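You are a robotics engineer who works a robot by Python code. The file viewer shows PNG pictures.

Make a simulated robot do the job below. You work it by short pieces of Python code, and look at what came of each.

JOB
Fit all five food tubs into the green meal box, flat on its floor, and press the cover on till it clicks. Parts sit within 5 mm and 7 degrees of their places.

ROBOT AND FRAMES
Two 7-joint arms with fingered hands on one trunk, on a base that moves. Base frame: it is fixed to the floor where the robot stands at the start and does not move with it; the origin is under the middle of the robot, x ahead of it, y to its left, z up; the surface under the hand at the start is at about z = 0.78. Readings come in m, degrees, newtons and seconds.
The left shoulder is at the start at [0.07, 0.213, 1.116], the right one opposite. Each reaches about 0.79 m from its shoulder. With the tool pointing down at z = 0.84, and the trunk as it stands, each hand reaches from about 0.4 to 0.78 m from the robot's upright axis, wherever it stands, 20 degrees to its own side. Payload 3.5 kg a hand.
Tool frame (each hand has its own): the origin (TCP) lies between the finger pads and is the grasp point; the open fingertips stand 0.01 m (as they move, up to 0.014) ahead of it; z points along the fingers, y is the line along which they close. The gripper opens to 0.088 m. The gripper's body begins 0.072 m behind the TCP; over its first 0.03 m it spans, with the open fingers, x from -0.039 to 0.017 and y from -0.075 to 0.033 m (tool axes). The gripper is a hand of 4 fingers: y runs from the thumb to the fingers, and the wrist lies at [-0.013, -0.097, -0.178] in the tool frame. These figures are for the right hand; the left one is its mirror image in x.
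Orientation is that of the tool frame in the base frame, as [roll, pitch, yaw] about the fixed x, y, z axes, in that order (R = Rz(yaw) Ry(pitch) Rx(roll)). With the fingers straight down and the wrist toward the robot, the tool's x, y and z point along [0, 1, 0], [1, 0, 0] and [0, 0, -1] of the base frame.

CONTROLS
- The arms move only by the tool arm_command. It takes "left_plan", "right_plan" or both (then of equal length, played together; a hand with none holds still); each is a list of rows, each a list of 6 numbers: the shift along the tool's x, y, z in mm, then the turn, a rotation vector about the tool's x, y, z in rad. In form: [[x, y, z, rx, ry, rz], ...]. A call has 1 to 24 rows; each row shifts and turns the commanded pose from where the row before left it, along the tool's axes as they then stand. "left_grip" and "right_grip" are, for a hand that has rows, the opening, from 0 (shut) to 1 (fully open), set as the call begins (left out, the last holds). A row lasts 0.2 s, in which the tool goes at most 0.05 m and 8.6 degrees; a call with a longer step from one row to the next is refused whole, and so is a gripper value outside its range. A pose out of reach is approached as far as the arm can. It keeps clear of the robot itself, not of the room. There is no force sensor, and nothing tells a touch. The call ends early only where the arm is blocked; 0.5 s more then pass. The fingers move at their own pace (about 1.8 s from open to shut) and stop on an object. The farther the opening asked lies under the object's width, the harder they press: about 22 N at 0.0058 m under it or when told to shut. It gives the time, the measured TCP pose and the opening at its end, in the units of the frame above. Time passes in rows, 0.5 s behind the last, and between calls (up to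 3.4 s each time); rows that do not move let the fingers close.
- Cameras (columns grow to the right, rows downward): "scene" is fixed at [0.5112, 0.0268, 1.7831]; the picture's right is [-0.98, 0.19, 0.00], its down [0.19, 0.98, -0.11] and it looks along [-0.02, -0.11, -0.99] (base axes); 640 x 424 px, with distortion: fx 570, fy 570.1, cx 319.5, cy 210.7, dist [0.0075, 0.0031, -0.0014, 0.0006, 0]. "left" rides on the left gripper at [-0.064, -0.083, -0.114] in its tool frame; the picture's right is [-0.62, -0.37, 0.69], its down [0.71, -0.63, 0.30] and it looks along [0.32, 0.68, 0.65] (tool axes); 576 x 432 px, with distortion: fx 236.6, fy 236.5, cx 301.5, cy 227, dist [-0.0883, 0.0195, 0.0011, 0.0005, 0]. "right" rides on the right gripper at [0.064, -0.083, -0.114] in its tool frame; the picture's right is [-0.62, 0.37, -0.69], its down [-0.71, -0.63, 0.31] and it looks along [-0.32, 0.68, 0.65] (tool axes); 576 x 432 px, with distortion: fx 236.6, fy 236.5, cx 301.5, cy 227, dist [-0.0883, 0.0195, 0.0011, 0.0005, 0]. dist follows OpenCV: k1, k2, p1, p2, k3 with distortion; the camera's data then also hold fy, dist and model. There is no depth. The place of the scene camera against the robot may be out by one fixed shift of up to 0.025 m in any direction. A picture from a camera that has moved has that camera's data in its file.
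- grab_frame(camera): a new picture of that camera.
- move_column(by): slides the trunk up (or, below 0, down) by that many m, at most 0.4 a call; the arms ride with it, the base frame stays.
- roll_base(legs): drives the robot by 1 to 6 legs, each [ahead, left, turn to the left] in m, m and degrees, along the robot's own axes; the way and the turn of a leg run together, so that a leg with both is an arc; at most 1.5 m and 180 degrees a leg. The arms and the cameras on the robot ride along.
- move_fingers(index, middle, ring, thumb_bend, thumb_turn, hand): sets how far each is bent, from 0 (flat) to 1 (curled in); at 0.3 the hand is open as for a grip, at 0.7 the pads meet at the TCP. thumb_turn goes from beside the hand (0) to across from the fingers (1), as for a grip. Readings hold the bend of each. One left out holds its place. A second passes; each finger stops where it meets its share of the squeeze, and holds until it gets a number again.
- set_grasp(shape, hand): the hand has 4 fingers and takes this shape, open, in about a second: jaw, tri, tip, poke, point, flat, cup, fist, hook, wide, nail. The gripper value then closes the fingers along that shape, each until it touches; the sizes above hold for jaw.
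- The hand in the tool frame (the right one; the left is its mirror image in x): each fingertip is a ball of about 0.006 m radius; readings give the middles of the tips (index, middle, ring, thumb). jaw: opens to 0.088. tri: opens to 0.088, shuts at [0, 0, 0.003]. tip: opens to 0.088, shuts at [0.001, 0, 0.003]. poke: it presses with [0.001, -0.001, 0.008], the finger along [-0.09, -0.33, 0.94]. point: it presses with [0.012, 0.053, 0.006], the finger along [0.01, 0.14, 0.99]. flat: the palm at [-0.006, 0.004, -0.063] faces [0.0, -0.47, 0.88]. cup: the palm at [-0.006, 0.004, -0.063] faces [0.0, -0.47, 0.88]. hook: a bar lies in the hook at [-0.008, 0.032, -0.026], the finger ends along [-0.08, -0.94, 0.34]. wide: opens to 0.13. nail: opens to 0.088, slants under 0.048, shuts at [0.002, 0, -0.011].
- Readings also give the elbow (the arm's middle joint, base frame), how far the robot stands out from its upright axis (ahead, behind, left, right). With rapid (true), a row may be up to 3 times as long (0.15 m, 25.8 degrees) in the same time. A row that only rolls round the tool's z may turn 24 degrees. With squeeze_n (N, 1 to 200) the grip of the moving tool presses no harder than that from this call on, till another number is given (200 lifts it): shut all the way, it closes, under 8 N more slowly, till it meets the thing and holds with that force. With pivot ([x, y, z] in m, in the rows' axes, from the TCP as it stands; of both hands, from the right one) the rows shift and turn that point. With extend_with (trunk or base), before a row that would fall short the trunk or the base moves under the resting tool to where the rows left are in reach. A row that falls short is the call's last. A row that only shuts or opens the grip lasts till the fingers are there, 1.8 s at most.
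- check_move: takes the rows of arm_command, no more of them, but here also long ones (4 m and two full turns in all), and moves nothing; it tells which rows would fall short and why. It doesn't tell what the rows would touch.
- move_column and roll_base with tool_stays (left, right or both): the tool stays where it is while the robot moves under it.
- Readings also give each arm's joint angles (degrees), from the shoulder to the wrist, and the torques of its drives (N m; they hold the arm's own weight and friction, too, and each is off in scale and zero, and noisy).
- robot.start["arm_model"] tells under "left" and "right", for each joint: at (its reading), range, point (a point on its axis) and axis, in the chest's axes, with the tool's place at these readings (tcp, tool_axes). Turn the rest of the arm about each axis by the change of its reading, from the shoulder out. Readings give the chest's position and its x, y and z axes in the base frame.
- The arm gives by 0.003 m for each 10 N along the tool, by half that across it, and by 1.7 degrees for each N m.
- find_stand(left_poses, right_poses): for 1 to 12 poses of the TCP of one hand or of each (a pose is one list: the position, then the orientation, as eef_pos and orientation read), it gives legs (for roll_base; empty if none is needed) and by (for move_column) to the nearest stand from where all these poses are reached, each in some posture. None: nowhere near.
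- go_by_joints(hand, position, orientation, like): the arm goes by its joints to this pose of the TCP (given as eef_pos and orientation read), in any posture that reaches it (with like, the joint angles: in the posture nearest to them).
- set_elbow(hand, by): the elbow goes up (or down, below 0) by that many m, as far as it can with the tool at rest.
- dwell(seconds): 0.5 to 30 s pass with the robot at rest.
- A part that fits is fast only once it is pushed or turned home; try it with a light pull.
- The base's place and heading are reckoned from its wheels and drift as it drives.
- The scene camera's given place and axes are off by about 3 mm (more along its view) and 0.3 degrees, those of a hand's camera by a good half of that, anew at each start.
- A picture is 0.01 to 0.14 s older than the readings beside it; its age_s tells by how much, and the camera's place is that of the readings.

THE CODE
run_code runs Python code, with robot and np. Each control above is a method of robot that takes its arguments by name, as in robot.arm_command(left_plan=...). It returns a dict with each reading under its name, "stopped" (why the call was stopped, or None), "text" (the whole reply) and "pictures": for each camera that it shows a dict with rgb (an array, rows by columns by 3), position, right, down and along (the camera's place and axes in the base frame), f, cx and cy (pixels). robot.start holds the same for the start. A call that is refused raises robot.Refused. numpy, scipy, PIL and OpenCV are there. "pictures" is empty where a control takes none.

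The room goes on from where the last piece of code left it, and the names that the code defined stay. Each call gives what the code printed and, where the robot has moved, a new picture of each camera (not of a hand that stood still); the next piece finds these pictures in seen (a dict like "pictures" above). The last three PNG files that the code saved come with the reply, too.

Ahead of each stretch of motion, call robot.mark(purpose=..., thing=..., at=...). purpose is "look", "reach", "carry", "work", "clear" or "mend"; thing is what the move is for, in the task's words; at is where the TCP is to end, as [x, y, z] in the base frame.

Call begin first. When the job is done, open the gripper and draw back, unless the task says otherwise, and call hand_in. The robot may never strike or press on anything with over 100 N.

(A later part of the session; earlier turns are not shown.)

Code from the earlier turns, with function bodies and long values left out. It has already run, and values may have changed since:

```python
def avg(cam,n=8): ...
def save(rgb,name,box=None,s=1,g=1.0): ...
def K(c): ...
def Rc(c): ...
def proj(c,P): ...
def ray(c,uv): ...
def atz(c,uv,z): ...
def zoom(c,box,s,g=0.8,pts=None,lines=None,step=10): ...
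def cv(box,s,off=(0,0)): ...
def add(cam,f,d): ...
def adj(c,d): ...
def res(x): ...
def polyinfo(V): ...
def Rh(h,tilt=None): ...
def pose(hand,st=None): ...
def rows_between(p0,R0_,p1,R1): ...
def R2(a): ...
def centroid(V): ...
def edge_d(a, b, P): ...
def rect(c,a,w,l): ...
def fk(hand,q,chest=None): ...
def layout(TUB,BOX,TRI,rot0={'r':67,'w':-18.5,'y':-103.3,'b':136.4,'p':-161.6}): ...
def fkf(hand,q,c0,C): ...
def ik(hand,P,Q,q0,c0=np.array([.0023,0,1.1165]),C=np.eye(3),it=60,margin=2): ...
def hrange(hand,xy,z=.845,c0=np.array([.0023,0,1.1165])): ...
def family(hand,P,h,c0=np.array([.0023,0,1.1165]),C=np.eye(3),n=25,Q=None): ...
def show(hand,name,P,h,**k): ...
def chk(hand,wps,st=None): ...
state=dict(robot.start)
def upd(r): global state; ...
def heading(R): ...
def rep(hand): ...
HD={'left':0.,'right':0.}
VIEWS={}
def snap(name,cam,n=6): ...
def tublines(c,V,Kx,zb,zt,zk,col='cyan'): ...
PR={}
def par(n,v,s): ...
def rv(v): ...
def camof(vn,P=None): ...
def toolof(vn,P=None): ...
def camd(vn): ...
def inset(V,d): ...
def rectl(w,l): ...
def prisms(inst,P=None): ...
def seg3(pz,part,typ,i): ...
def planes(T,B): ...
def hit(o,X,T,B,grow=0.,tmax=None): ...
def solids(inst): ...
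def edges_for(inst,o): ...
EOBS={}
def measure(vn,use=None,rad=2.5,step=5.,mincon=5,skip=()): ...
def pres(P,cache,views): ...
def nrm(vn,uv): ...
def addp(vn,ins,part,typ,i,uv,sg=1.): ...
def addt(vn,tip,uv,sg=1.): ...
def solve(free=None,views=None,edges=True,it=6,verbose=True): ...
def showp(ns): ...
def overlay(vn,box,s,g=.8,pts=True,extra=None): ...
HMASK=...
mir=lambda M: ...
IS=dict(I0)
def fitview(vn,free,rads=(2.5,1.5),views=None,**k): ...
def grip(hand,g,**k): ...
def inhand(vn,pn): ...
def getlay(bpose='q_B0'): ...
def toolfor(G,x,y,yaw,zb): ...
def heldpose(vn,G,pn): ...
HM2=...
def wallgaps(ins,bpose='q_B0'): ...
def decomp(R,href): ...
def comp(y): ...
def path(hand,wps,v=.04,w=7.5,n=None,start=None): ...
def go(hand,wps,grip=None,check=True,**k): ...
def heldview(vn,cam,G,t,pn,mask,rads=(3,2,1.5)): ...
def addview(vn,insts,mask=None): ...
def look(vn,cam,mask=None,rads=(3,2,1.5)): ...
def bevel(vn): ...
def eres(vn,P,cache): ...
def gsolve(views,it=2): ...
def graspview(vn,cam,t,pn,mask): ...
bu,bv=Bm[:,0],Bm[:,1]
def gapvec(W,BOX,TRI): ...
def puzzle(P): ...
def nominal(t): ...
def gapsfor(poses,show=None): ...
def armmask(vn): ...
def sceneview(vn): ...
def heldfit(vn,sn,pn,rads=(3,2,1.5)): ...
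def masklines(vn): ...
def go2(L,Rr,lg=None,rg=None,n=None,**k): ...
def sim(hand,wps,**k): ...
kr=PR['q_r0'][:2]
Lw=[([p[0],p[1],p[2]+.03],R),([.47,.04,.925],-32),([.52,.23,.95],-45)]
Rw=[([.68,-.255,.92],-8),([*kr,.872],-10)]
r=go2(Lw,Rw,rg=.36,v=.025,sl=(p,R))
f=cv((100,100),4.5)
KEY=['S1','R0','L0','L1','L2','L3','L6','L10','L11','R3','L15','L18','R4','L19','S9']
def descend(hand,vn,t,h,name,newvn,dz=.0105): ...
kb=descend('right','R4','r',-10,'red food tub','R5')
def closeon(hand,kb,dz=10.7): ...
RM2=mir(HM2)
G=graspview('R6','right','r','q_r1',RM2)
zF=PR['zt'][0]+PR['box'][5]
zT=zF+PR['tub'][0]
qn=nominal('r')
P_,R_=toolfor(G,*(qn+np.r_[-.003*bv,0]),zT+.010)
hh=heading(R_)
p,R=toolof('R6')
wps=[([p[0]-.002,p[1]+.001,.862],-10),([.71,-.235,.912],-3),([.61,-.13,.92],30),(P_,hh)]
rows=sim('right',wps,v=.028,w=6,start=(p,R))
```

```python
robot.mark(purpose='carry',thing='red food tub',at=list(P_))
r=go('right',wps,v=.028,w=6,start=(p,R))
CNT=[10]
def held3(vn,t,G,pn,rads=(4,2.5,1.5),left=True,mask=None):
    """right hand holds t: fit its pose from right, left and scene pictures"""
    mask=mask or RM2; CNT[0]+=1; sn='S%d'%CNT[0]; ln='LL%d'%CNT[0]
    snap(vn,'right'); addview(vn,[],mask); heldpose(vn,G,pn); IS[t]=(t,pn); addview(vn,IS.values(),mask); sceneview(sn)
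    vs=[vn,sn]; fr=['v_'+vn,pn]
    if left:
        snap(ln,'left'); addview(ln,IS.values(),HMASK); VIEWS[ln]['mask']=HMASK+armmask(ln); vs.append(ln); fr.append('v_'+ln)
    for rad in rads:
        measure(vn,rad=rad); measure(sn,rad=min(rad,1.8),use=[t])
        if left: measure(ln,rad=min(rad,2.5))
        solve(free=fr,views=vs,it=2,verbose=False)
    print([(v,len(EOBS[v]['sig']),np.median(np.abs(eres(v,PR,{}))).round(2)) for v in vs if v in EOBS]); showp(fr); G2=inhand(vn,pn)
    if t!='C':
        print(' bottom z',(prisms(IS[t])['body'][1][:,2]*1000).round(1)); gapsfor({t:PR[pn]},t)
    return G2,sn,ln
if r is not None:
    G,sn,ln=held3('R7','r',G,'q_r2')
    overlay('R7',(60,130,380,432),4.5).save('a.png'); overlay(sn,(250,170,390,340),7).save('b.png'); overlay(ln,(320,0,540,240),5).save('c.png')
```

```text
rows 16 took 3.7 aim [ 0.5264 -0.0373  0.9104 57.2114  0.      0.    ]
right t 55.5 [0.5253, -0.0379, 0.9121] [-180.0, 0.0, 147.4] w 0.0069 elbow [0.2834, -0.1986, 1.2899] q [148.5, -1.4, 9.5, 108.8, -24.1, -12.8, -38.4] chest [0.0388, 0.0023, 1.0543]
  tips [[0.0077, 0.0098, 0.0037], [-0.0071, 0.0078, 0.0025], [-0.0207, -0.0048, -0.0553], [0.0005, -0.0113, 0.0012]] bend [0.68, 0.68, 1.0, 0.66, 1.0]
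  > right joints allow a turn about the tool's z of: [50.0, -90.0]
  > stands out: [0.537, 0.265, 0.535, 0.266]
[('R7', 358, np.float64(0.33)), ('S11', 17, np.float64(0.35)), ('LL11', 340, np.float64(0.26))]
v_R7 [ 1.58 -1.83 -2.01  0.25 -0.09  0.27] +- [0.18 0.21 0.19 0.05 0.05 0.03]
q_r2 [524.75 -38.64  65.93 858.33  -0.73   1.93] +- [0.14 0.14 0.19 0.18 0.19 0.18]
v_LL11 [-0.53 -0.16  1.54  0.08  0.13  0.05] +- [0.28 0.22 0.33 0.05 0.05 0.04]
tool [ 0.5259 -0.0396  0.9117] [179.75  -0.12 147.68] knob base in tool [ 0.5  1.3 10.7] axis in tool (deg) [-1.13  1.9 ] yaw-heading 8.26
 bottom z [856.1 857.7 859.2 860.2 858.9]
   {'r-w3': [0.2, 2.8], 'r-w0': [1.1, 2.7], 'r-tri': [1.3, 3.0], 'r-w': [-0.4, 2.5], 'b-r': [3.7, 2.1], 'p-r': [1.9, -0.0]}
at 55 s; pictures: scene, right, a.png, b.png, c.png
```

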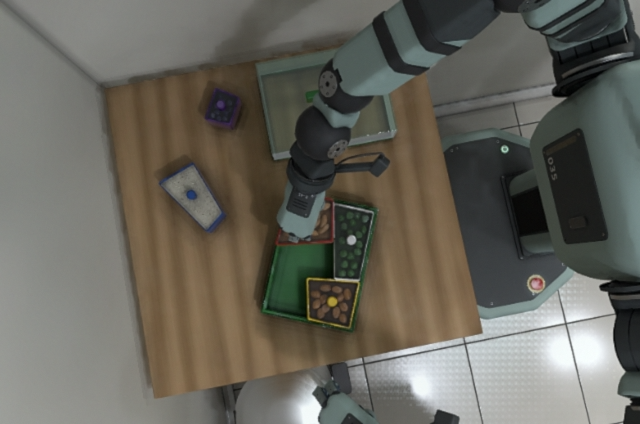

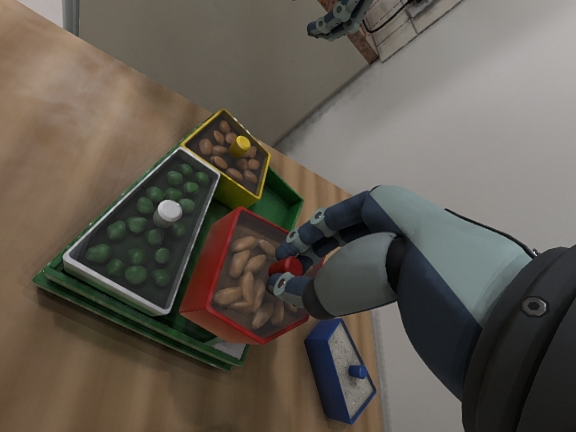

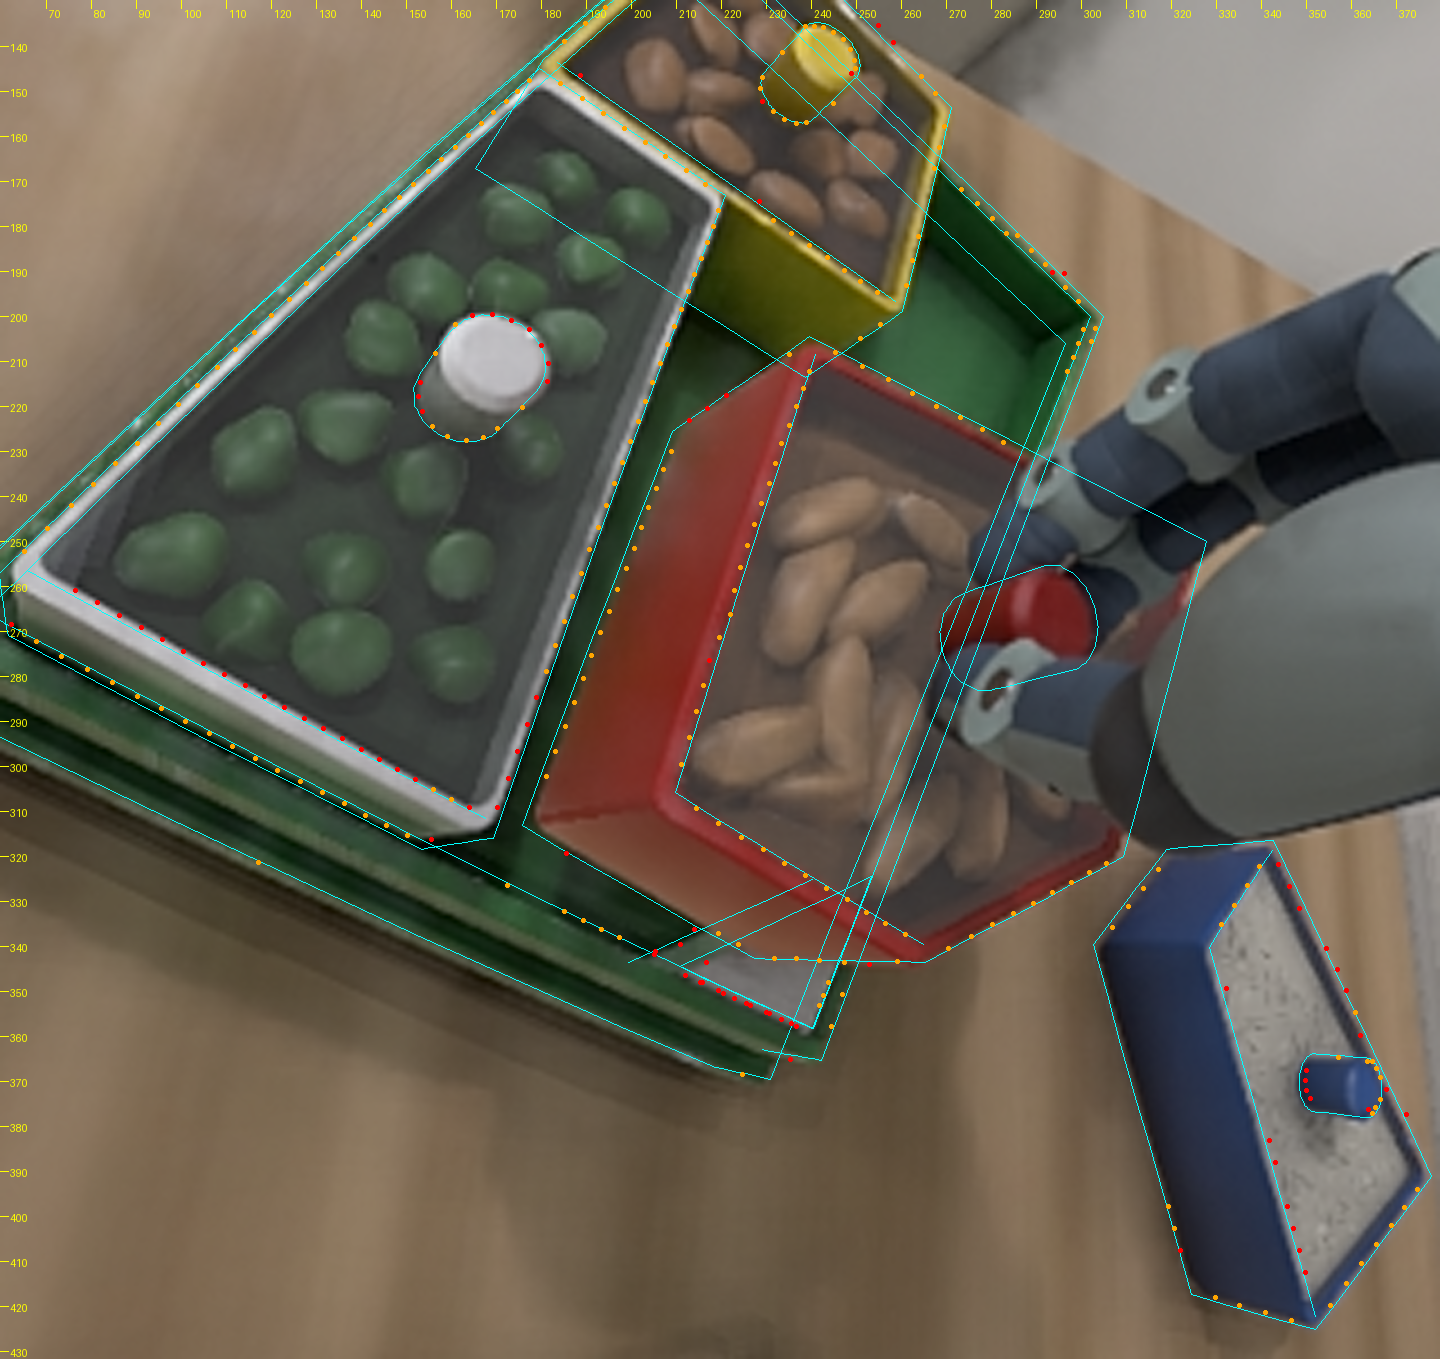

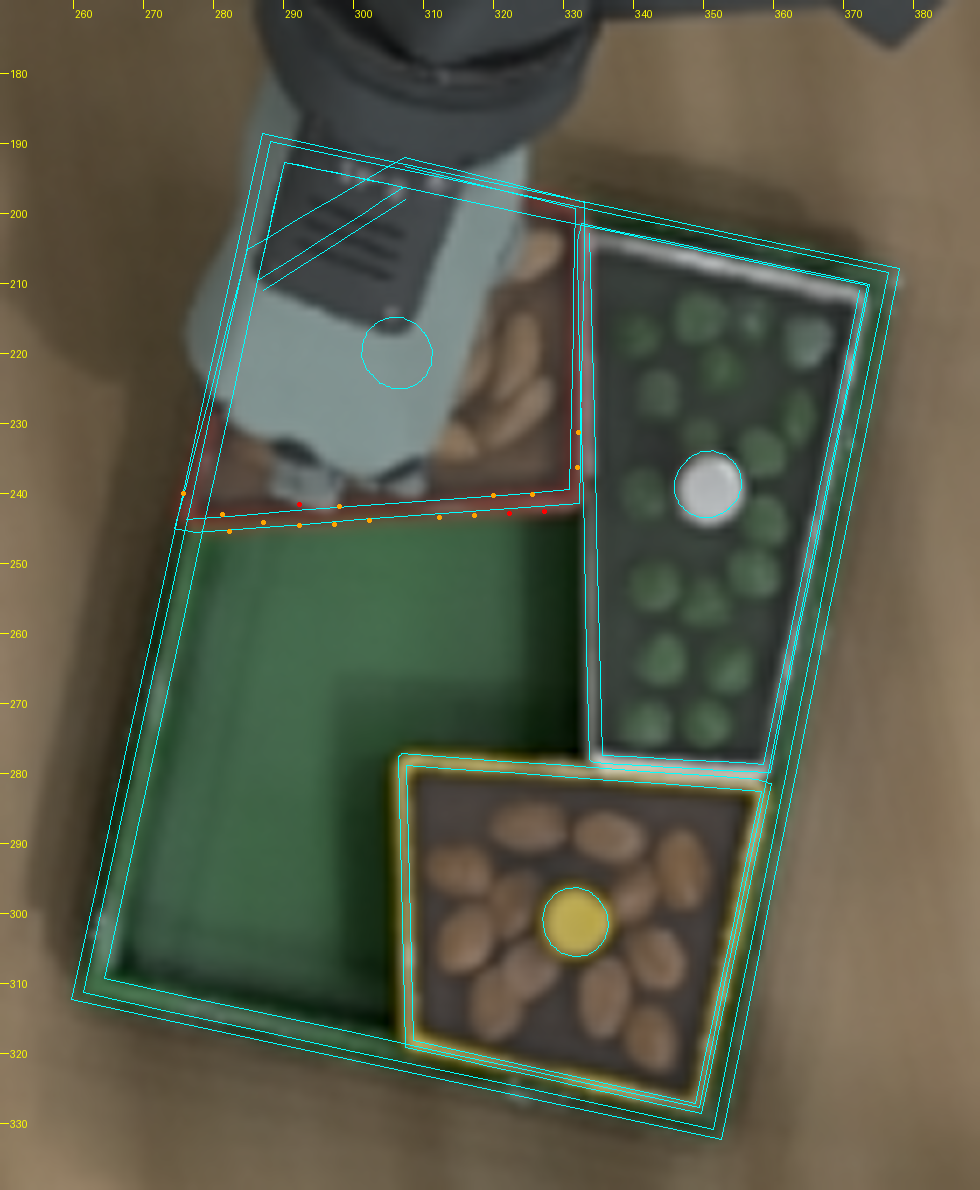

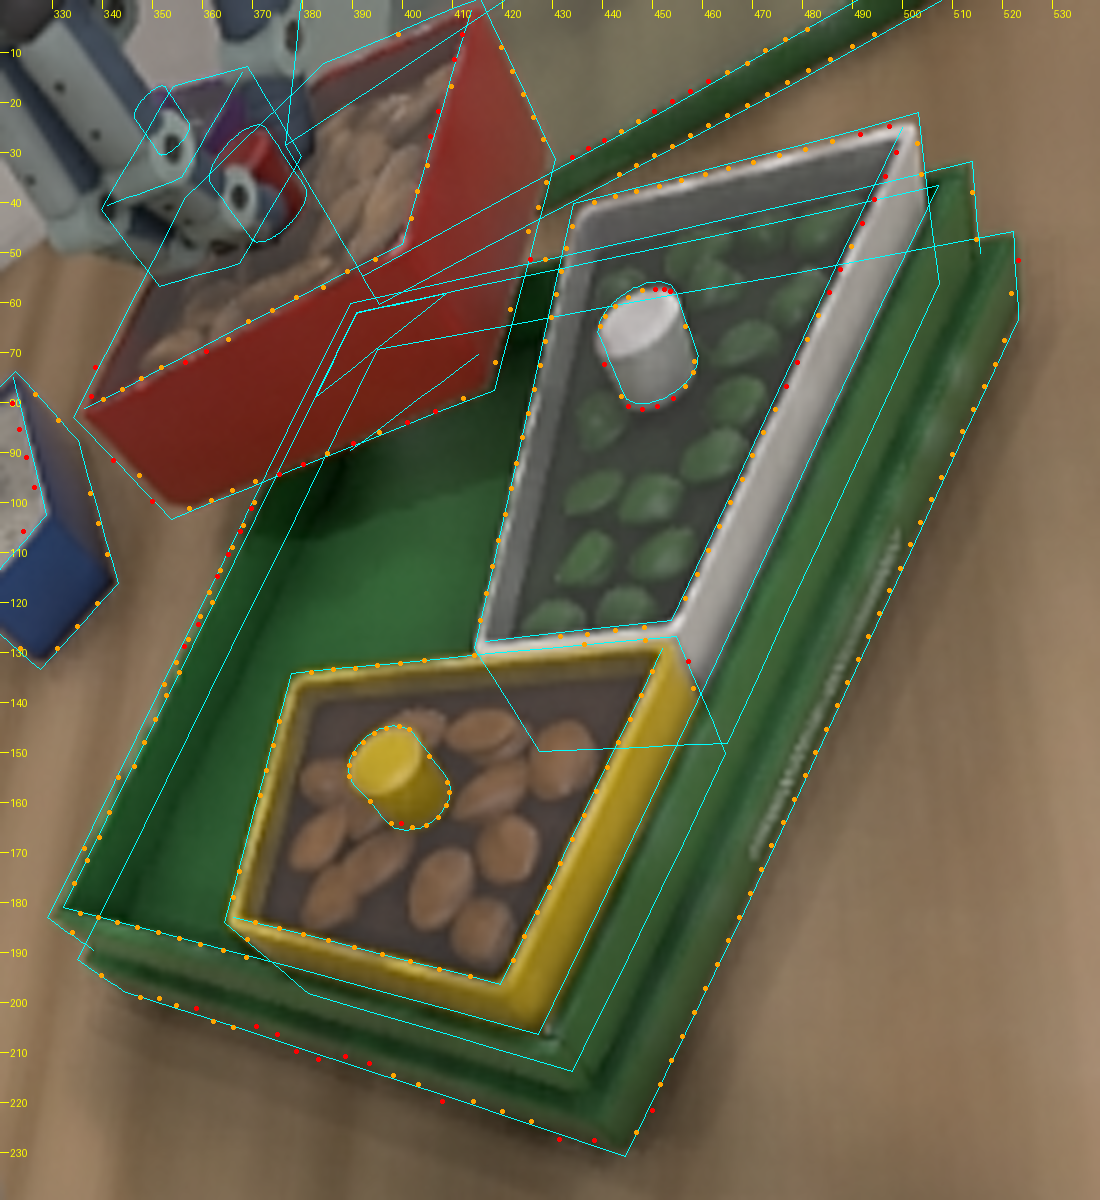

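```python
for t in 'wy':
    pn='q_%s_in'%t; par(pn,[*PR[pn][:3],zF,0,0],[.01,.01,10,.003,2,2])
KEY=['S1','R0','L0','L1','L2','L6','L10','L11','R3','L15','L18','R4','R6','S9','R7','LL11','S11']
gsolve(KEY,1)
for v in KEY[10:]: measure(v,rad=1.8,use='r' if v=='S11' else None)
gsolve(KEY,1); showp(['zt','tub','bev','m_right','m_left','q_b0','q_B0','box','q_w_in','q_y_in','q_r2','v_R7','v_LL11']); print(PR['Vlay'][15:]*1000); gapsfor({},''); gapsfor({'r':PR['q_r2']},'r')
overlay('R7',(30,100,380,432),4.2).save('a.png'); overlay('LL11',(320,0,540,240),5).save('c.png')
```

```text
{'S1': (571, 0.28), 'R0': (495, 0.21), 'L0': (402, 0.18), 'L1': (466, 0.17), 'L2': (349, 0.15), 'L6': (218, 0.13), 'L10': (231, 0.25), 'L11': (202, 0.32), 'R3': (568, 0.27), 'L15': (537, 0.17), 'L18': (458, 0.28), 'R4': (168, 0.26), 'R6': (140, 0.18), 'S9': (493, 0.32), 'R7': (358, 0.25), 'LL11': (340, 0.24), 'S11': (17, 0.36)}
{'S1': (571, 0.27), 'R0': (495, 0.21), 'L0': (402, 0.19), 'L1': (466, 0.18), 'L2': (349, 0.15), 'L6': (218, 0.12), 'L10': (231, 0.25), 'L11': (202, 0.35), 'R3': (568, 0.27), 'L15': (537, 0.17), 'L18': (514, 0.28), 'R4': (157, 0.24), 'R6': (139, 0.2), 'S9': (496, 0.32), 'R7': (369, 0.32), 'LL11': (351, 0.23), 'S11': (17, 0.4)}
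zt [780.17] +- [0.5]
tub [43.34 16.26  7.39  1.96 -0.64 -1.09] +- [0.27 0.14 0.06 0.06 0.15 0.23]
bev [1.17 2.23 3.83 1.41 2.01 0.  ] +- [0.34 0.22 0.35 0.21 0.23 0.  ]
m_right [-0.6   1.2   3.43 -0.1  -0.04 -0.14] +- [0.41 0.38 0.54 0.07 0.07 0.07]
m_left [ 0.17  1.61 -1.45 -0.08  0.   -0.07] +- [0.32 0.31 0.47 0.06 0.05 0.05]
q_b0 [ 708.4  -124.13   -0.  ] +- [0.42 0.37 0.  ]
q_B0 [517.43  24.13 156.78] +- [0.3  0.27 0.07]
box [143.95 199.48   4.23  48.06  24.64  25.21   4.24  29.37  29.83  47.96] +- [0.19 0.24 0.09 0.22 0.55 0.32 0.09 0.24 0.27 0.23]
q_w_in [461.88   1.62 -19.14 803.8   -0.5   -0.41] +- [0.39 0.32 0.15 0.53 0.16 0.27]
q_y_in [ 510.85   94.2  -104.78  804.34    0.07    0.18] +- [0.38 0.36 0.26 0.53 0.19 0.21]
q_r2 [524.31 -38.48  65.8  857.99  -0.66   1.93] +- [0.38 0.34 0.28 0.52 0.2  0.19]
v_R7 [ 1.14 -0.75 -1.6   0.14 -0.12  0.15] +- [0.45 0.47 0.4  0.08 0.08 0.06]
v_LL11 [-0.62 -0.47  1.19  0.07  0.05  0.05] +- [0.45 0.44 0.45 0.06 0.06 0.06]
[1.55121201 1.55588622]
   {'r-w3': [1.7, 1.5], 'r-w0': [1.8, 1.6], 'r-tri': [1.5, 1.6], 'w-w0': [2.1, 2.6], 'w-w1': [1.2, 1.8], 'y-w1': [-0.0, 0.4], 'y-w2': [0.7, 1.0], 'b-w2': [1.7, 1.6], 'b-w3': [1.4, 1.4], 'r-w': [1.7, 1.4], 'w-y': [1.9, 1.6], 'y-b': [2.4, 2.6], 'b-r': [1.7, 1.7], 'p-w': [1.4, 1.0], 'p-r': [1.6, 1.6], 'p-b': [1.5, 1.5], 'p-y': [2.4, 2.3]}
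   {'r-w3': [0.4, 2.9], 'r-w0': [1.4, 2.9], 'r-tri': [1.4, 3.1], 'r-w': [-0.6, 2.0], 'b-r': [3.7, 1.9], 'p-r': [1.7, -0.2]}
at 55 s; pictures: a.png, c.png
```

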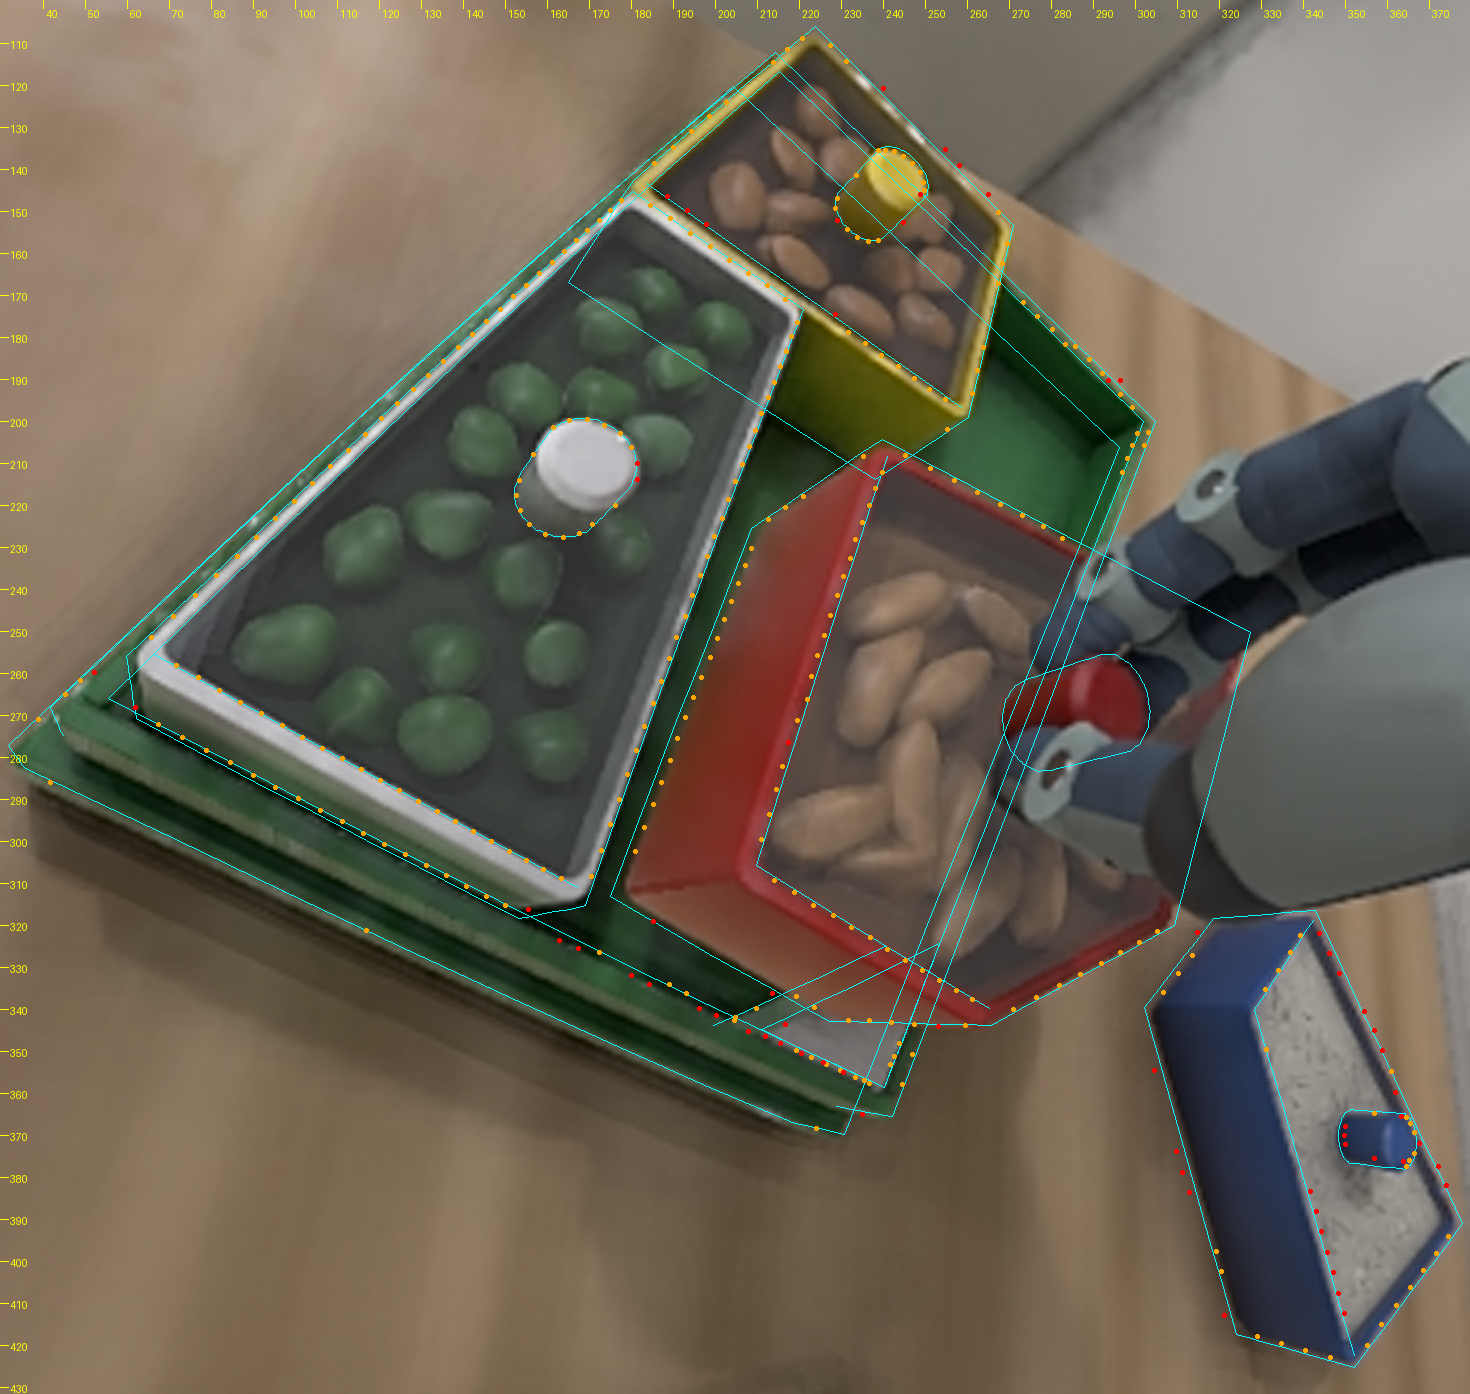

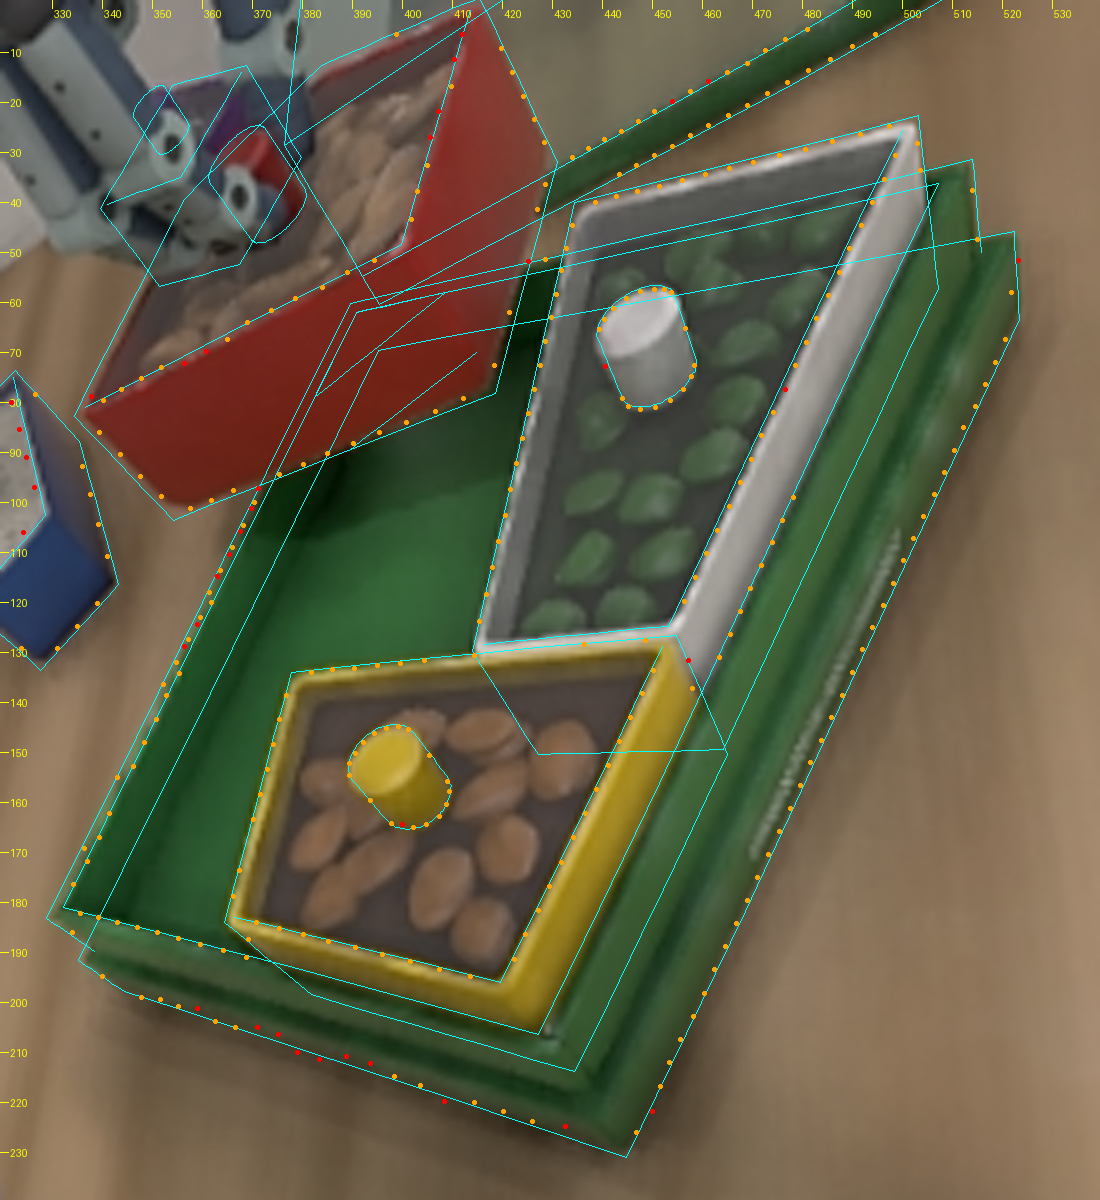

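```python
zB=PR['zt'][0]+PR['box'][3]; zF=.8045; zT=zF+PR['tub'][0]; print(zB,zF,zT)
Bm=R2(PR['q_B0'][2]); bu,bv=Bm[:,0],Bm[:,1]
G=inhand('R7','q_r2'); qn=nominal('r')
qd=qn+np.r_[-.004*bv+.0002*bu,0]; gapsfor({'r':qd},'r')
wps=[toolfor(G,*qd,zT+.004),toolfor(G,*qd,zB+.004)]
robot.mark(purpose='carry',thing='red food tub',at=list(toolfor(G,*qn,zF)[0]))
go('right',wps,v=.005,w=1.2,start=toolof('R7'))
G,sn,ln=held3('R8','r',G,'q_r3',rads=(3,2,1.5))
overlay('R8',(60,130,380,432),4.5).save('a.png'); overlay(ln,(320,0,540,240),5).save('c.png')
```

```text
0.8282275141356733 0.8045 0.8478420605057461
tool [ 0.5256 -0.0389  0.912 ] [179.83  -0.03 147.56] knob base in tool [ 0.4  0.8 10.7] axis in tool (deg) [-1.24  1.77] yaw-heading 8.25
   {'r-w3': [1.9, 1.7], 'r-w0': [5.8, 5.6], 'r-tri': [4.5, 4.5], 'r-w': [2.4, 2.1], 'b-r': [-2.2, -2.1], 'p-r': [-2.3, -2.3]}
rows 9 took 1.9 aim [ 0.526  -0.0361  0.8863 59.9988  0.9102 -1.9539]
right t 57.4 [0.5266, -0.0346, 0.8844] [178.4, 1.4, 149.7] w 0.0067 elbow [0.3024, -0.2022, 1.2779] q [144.4, -1.7, 9.0, 109.8, -25.1, -7.3, -43.3] chest [0.0389, 0.0023, 1.0543]
  tips [[0.0077, 0.0098, 0.0037], [-0.0071, 0.0078, 0.0025], [-0.0212, -0.0023, -0.0548], [0.0005, -0.0113, 0.0012]] bend [0.68, 0.68, 1.0, 0.66, 1.0]
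  > right joints allow a turn about the tool's z of: [50.0, -180.0]
  > stands out: [0.536, 0.265, 0.535, 0.266]
[('R8', 355, np.float64(0.44)), ('S12', 23, np.float64(0.39)), ('LL12', 336, np.float64(0.25))]
v_R8 [ 0.29 -0.59 -0.69  0.21 -0.09  0.17] +- [0.15 0.17 0.18 0.05 0.05 0.03]
q_r3 [526.33 -34.44  68.06 830.76  -0.11   0.79] +- [0.2  0.15 0.23 0.17 0.21 0.25]
v_LL12 [-0.72 -0.61  1.15  0.08  0.04  0.03] +- [0.28 0.22 0.32 0.04 0.05 0.04]
tool [ 0.5266 -0.0353  0.8848] [178.26   1.54 149.85] knob base in tool [ 0.5  0.6 10.7] axis in tool (deg) [-2.17  2.23] yaw-heading 8.18
 bottom z [830.  830.4 831.  831.5 831.2]
   {'r-w3': [2.1, 2.1], 'r-w0': [6.3, 6.1], 'r-tri': [5.0, 5.1], 'r-w': [2.1, 2.0], 'b-r': [-2.6, -2.7], 'p-r': [-2.8, -2.9]}
at 57 s; pictures: scene, right, a.png, c.png
```

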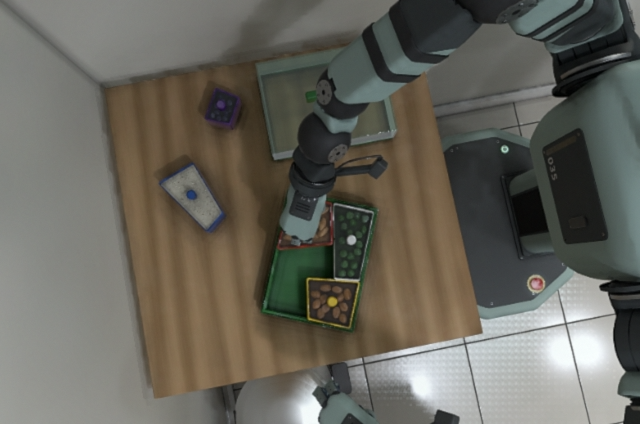

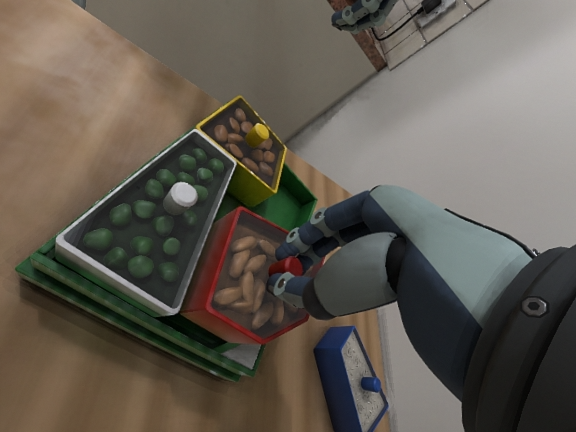

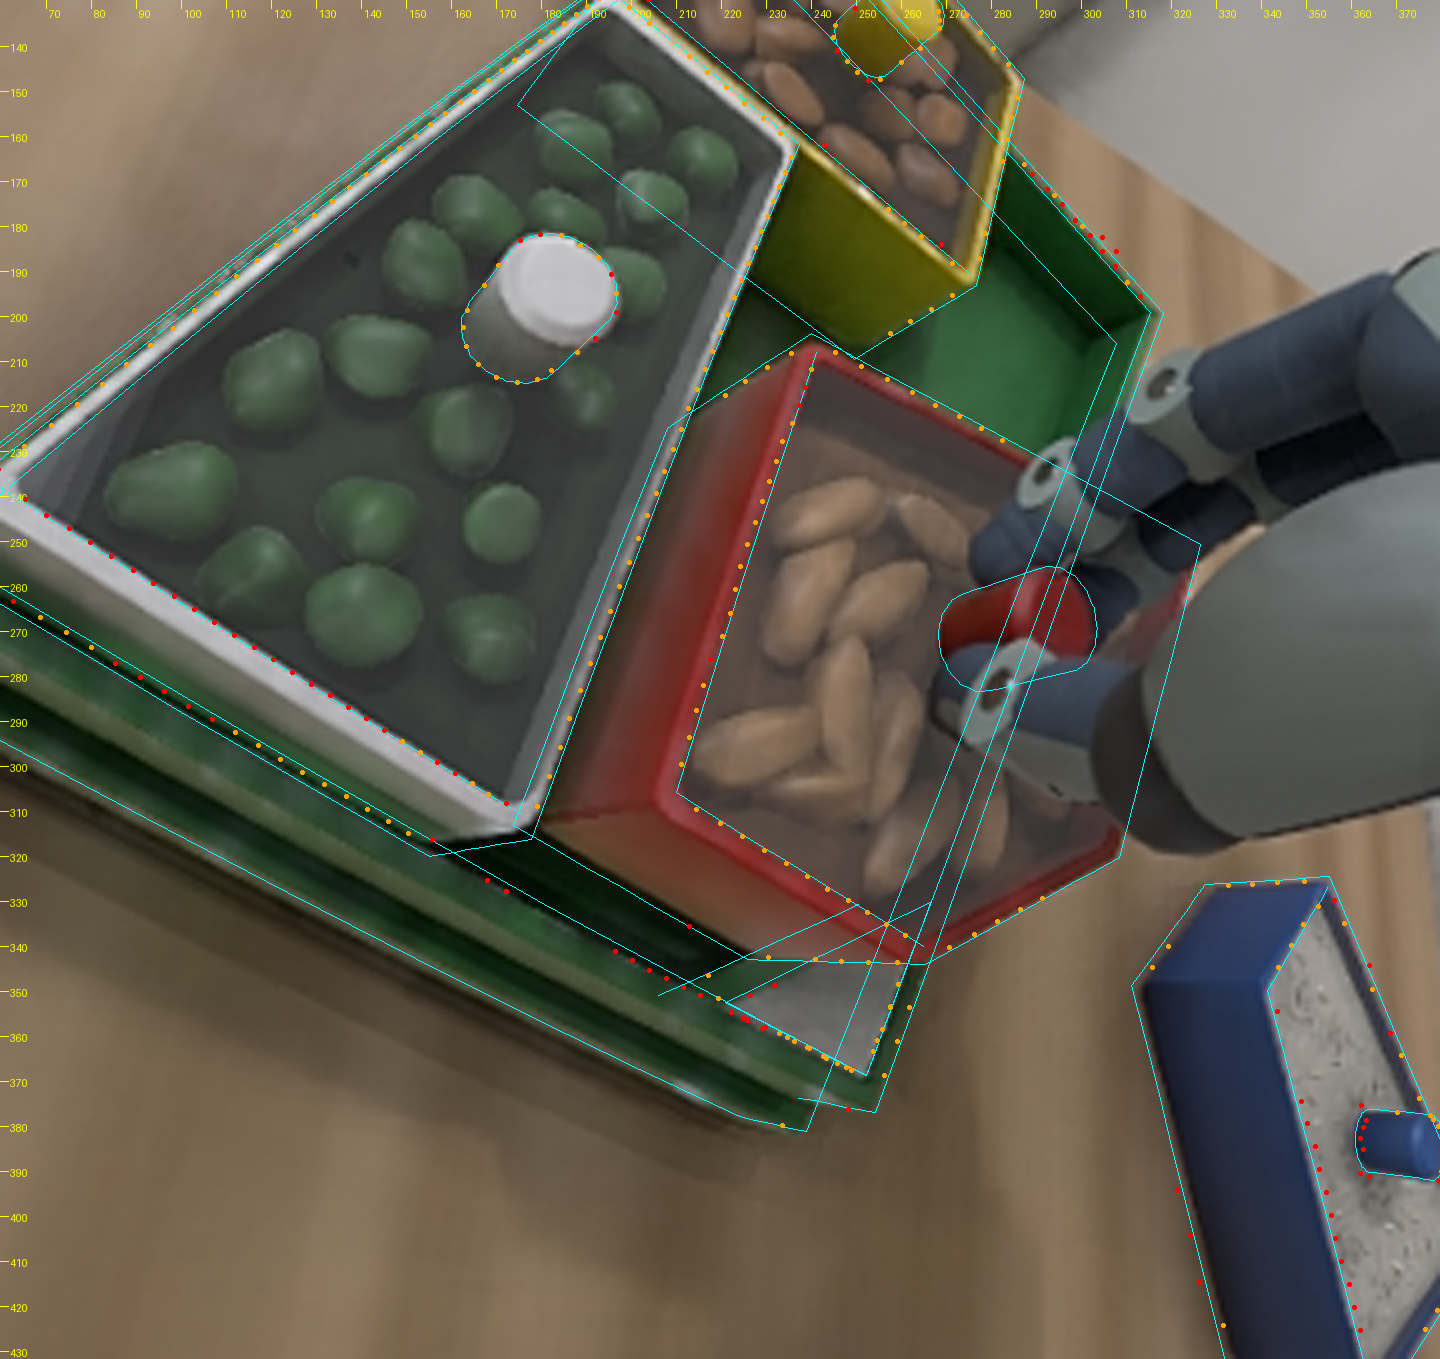

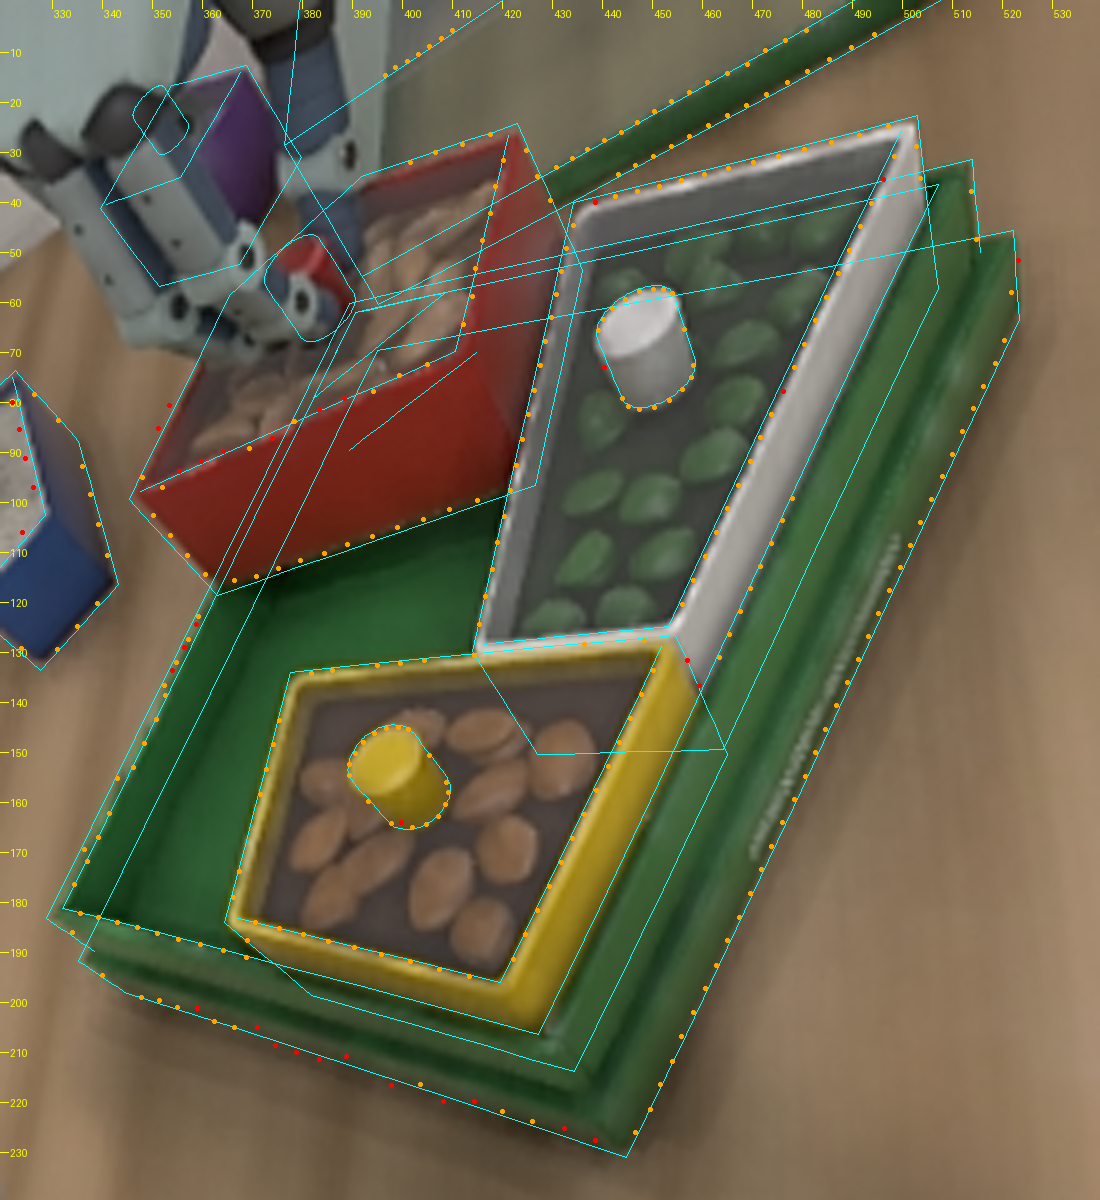

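```python
qf=qn+np.r_[.0008*bv-.0002*bu,0]; gapsfor({'r':qf},'r')
wps=[toolfor(G,*qd,zB-.004),toolfor(G,*(qn+np.r_[-.001*bv,0]),zF+.009),toolfor(G,*qf,zF+.003)]
go('right',wps,v=.005,w=1.2,start=toolof('R8'))
G,sn,ln=held3('R9','r',G,'q_r4',rads=(3,2,1.5))
overlay('R9',(60,130,380,432),4.5).save('a.png'); overlay(ln,(320,0,540,240),5).save('c.png')
```

```text
{'r-w3': [1.5, 1.3], 'r-w0': [1.0, 0.8], 'r-tri': [0.8, 0.9], 'r-w': [1.7, 1.4], 'b-r': [2.5, 2.5], 'p-r': [2.4, 2.4]}
rows 7 took 1.7 aim [ 0.5245 -0.0405  0.8615 60.0436  0.8529 -2.9924]
right t 59.1 [0.5251, -0.0408, 0.8614] [177.8, 1.9, 149.6] w 0.0067 elbow [0.3104, -0.2018, 1.2674] q [141.4, -1.3, 7.9, 111.3, -25.7, -3.3, -46.4] chest [0.0389, 0.0022, 1.0543]
  tips [[0.0077, 0.0098, 0.0037], [-0.0071, 0.0078, 0.0025], [-0.0212, -0.0023, -0.0548], [0.0005, -0.0113, 0.0012]] bend [0.68, 0.68, 1.0, 0.66, 1.0]
  > right joints allow a turn about the tool's z of: [40.0, -180.0]
  > stands out: [0.532, 0.265, 0.535, 0.266]
[('R9', 331, np.float64(0.37)), ('S13', 20, np.float64(0.27)), ('LL13', 327, np.float64(0.25))]
v_R9 [-0.07 -1.56  0.49  0.08  0.04  0.18] +- [0.14 0.14 0.16 0.05 0.05 0.03]
q_r4 [524.38 -40.96  67.66 807.7    0.2   -0.3 ] +- [0.3  0.2  0.27 0.19 0.26 0.33]
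v_LL13 [-0.7  -0.54  1.28  0.08  0.05  0.02] +- [0.28 0.22 0.33 0.05 0.05 0.04]
tool [ 0.5235 -0.0421  0.8617] [177.75   1.64 149.72] knob base in tool [ 0.2  0.8 10.7] axis in tool (deg) [-1.49  1.93] yaw-heading 7.88
 bottom z [808.1 807.8 807.5 807.4 807.6]
   {'r-w3': [1.0, 1.4], 'r-w0': [-0.6, -0.4], 'r-tri': [-0.4, 0.0], 'r-w': [1.1, 1.5], 'b-r': [4.5, 4.1], 'p-r': [3.9, 3.5]}
at 59 s; pictures: scene, right, a.png, c.png
```

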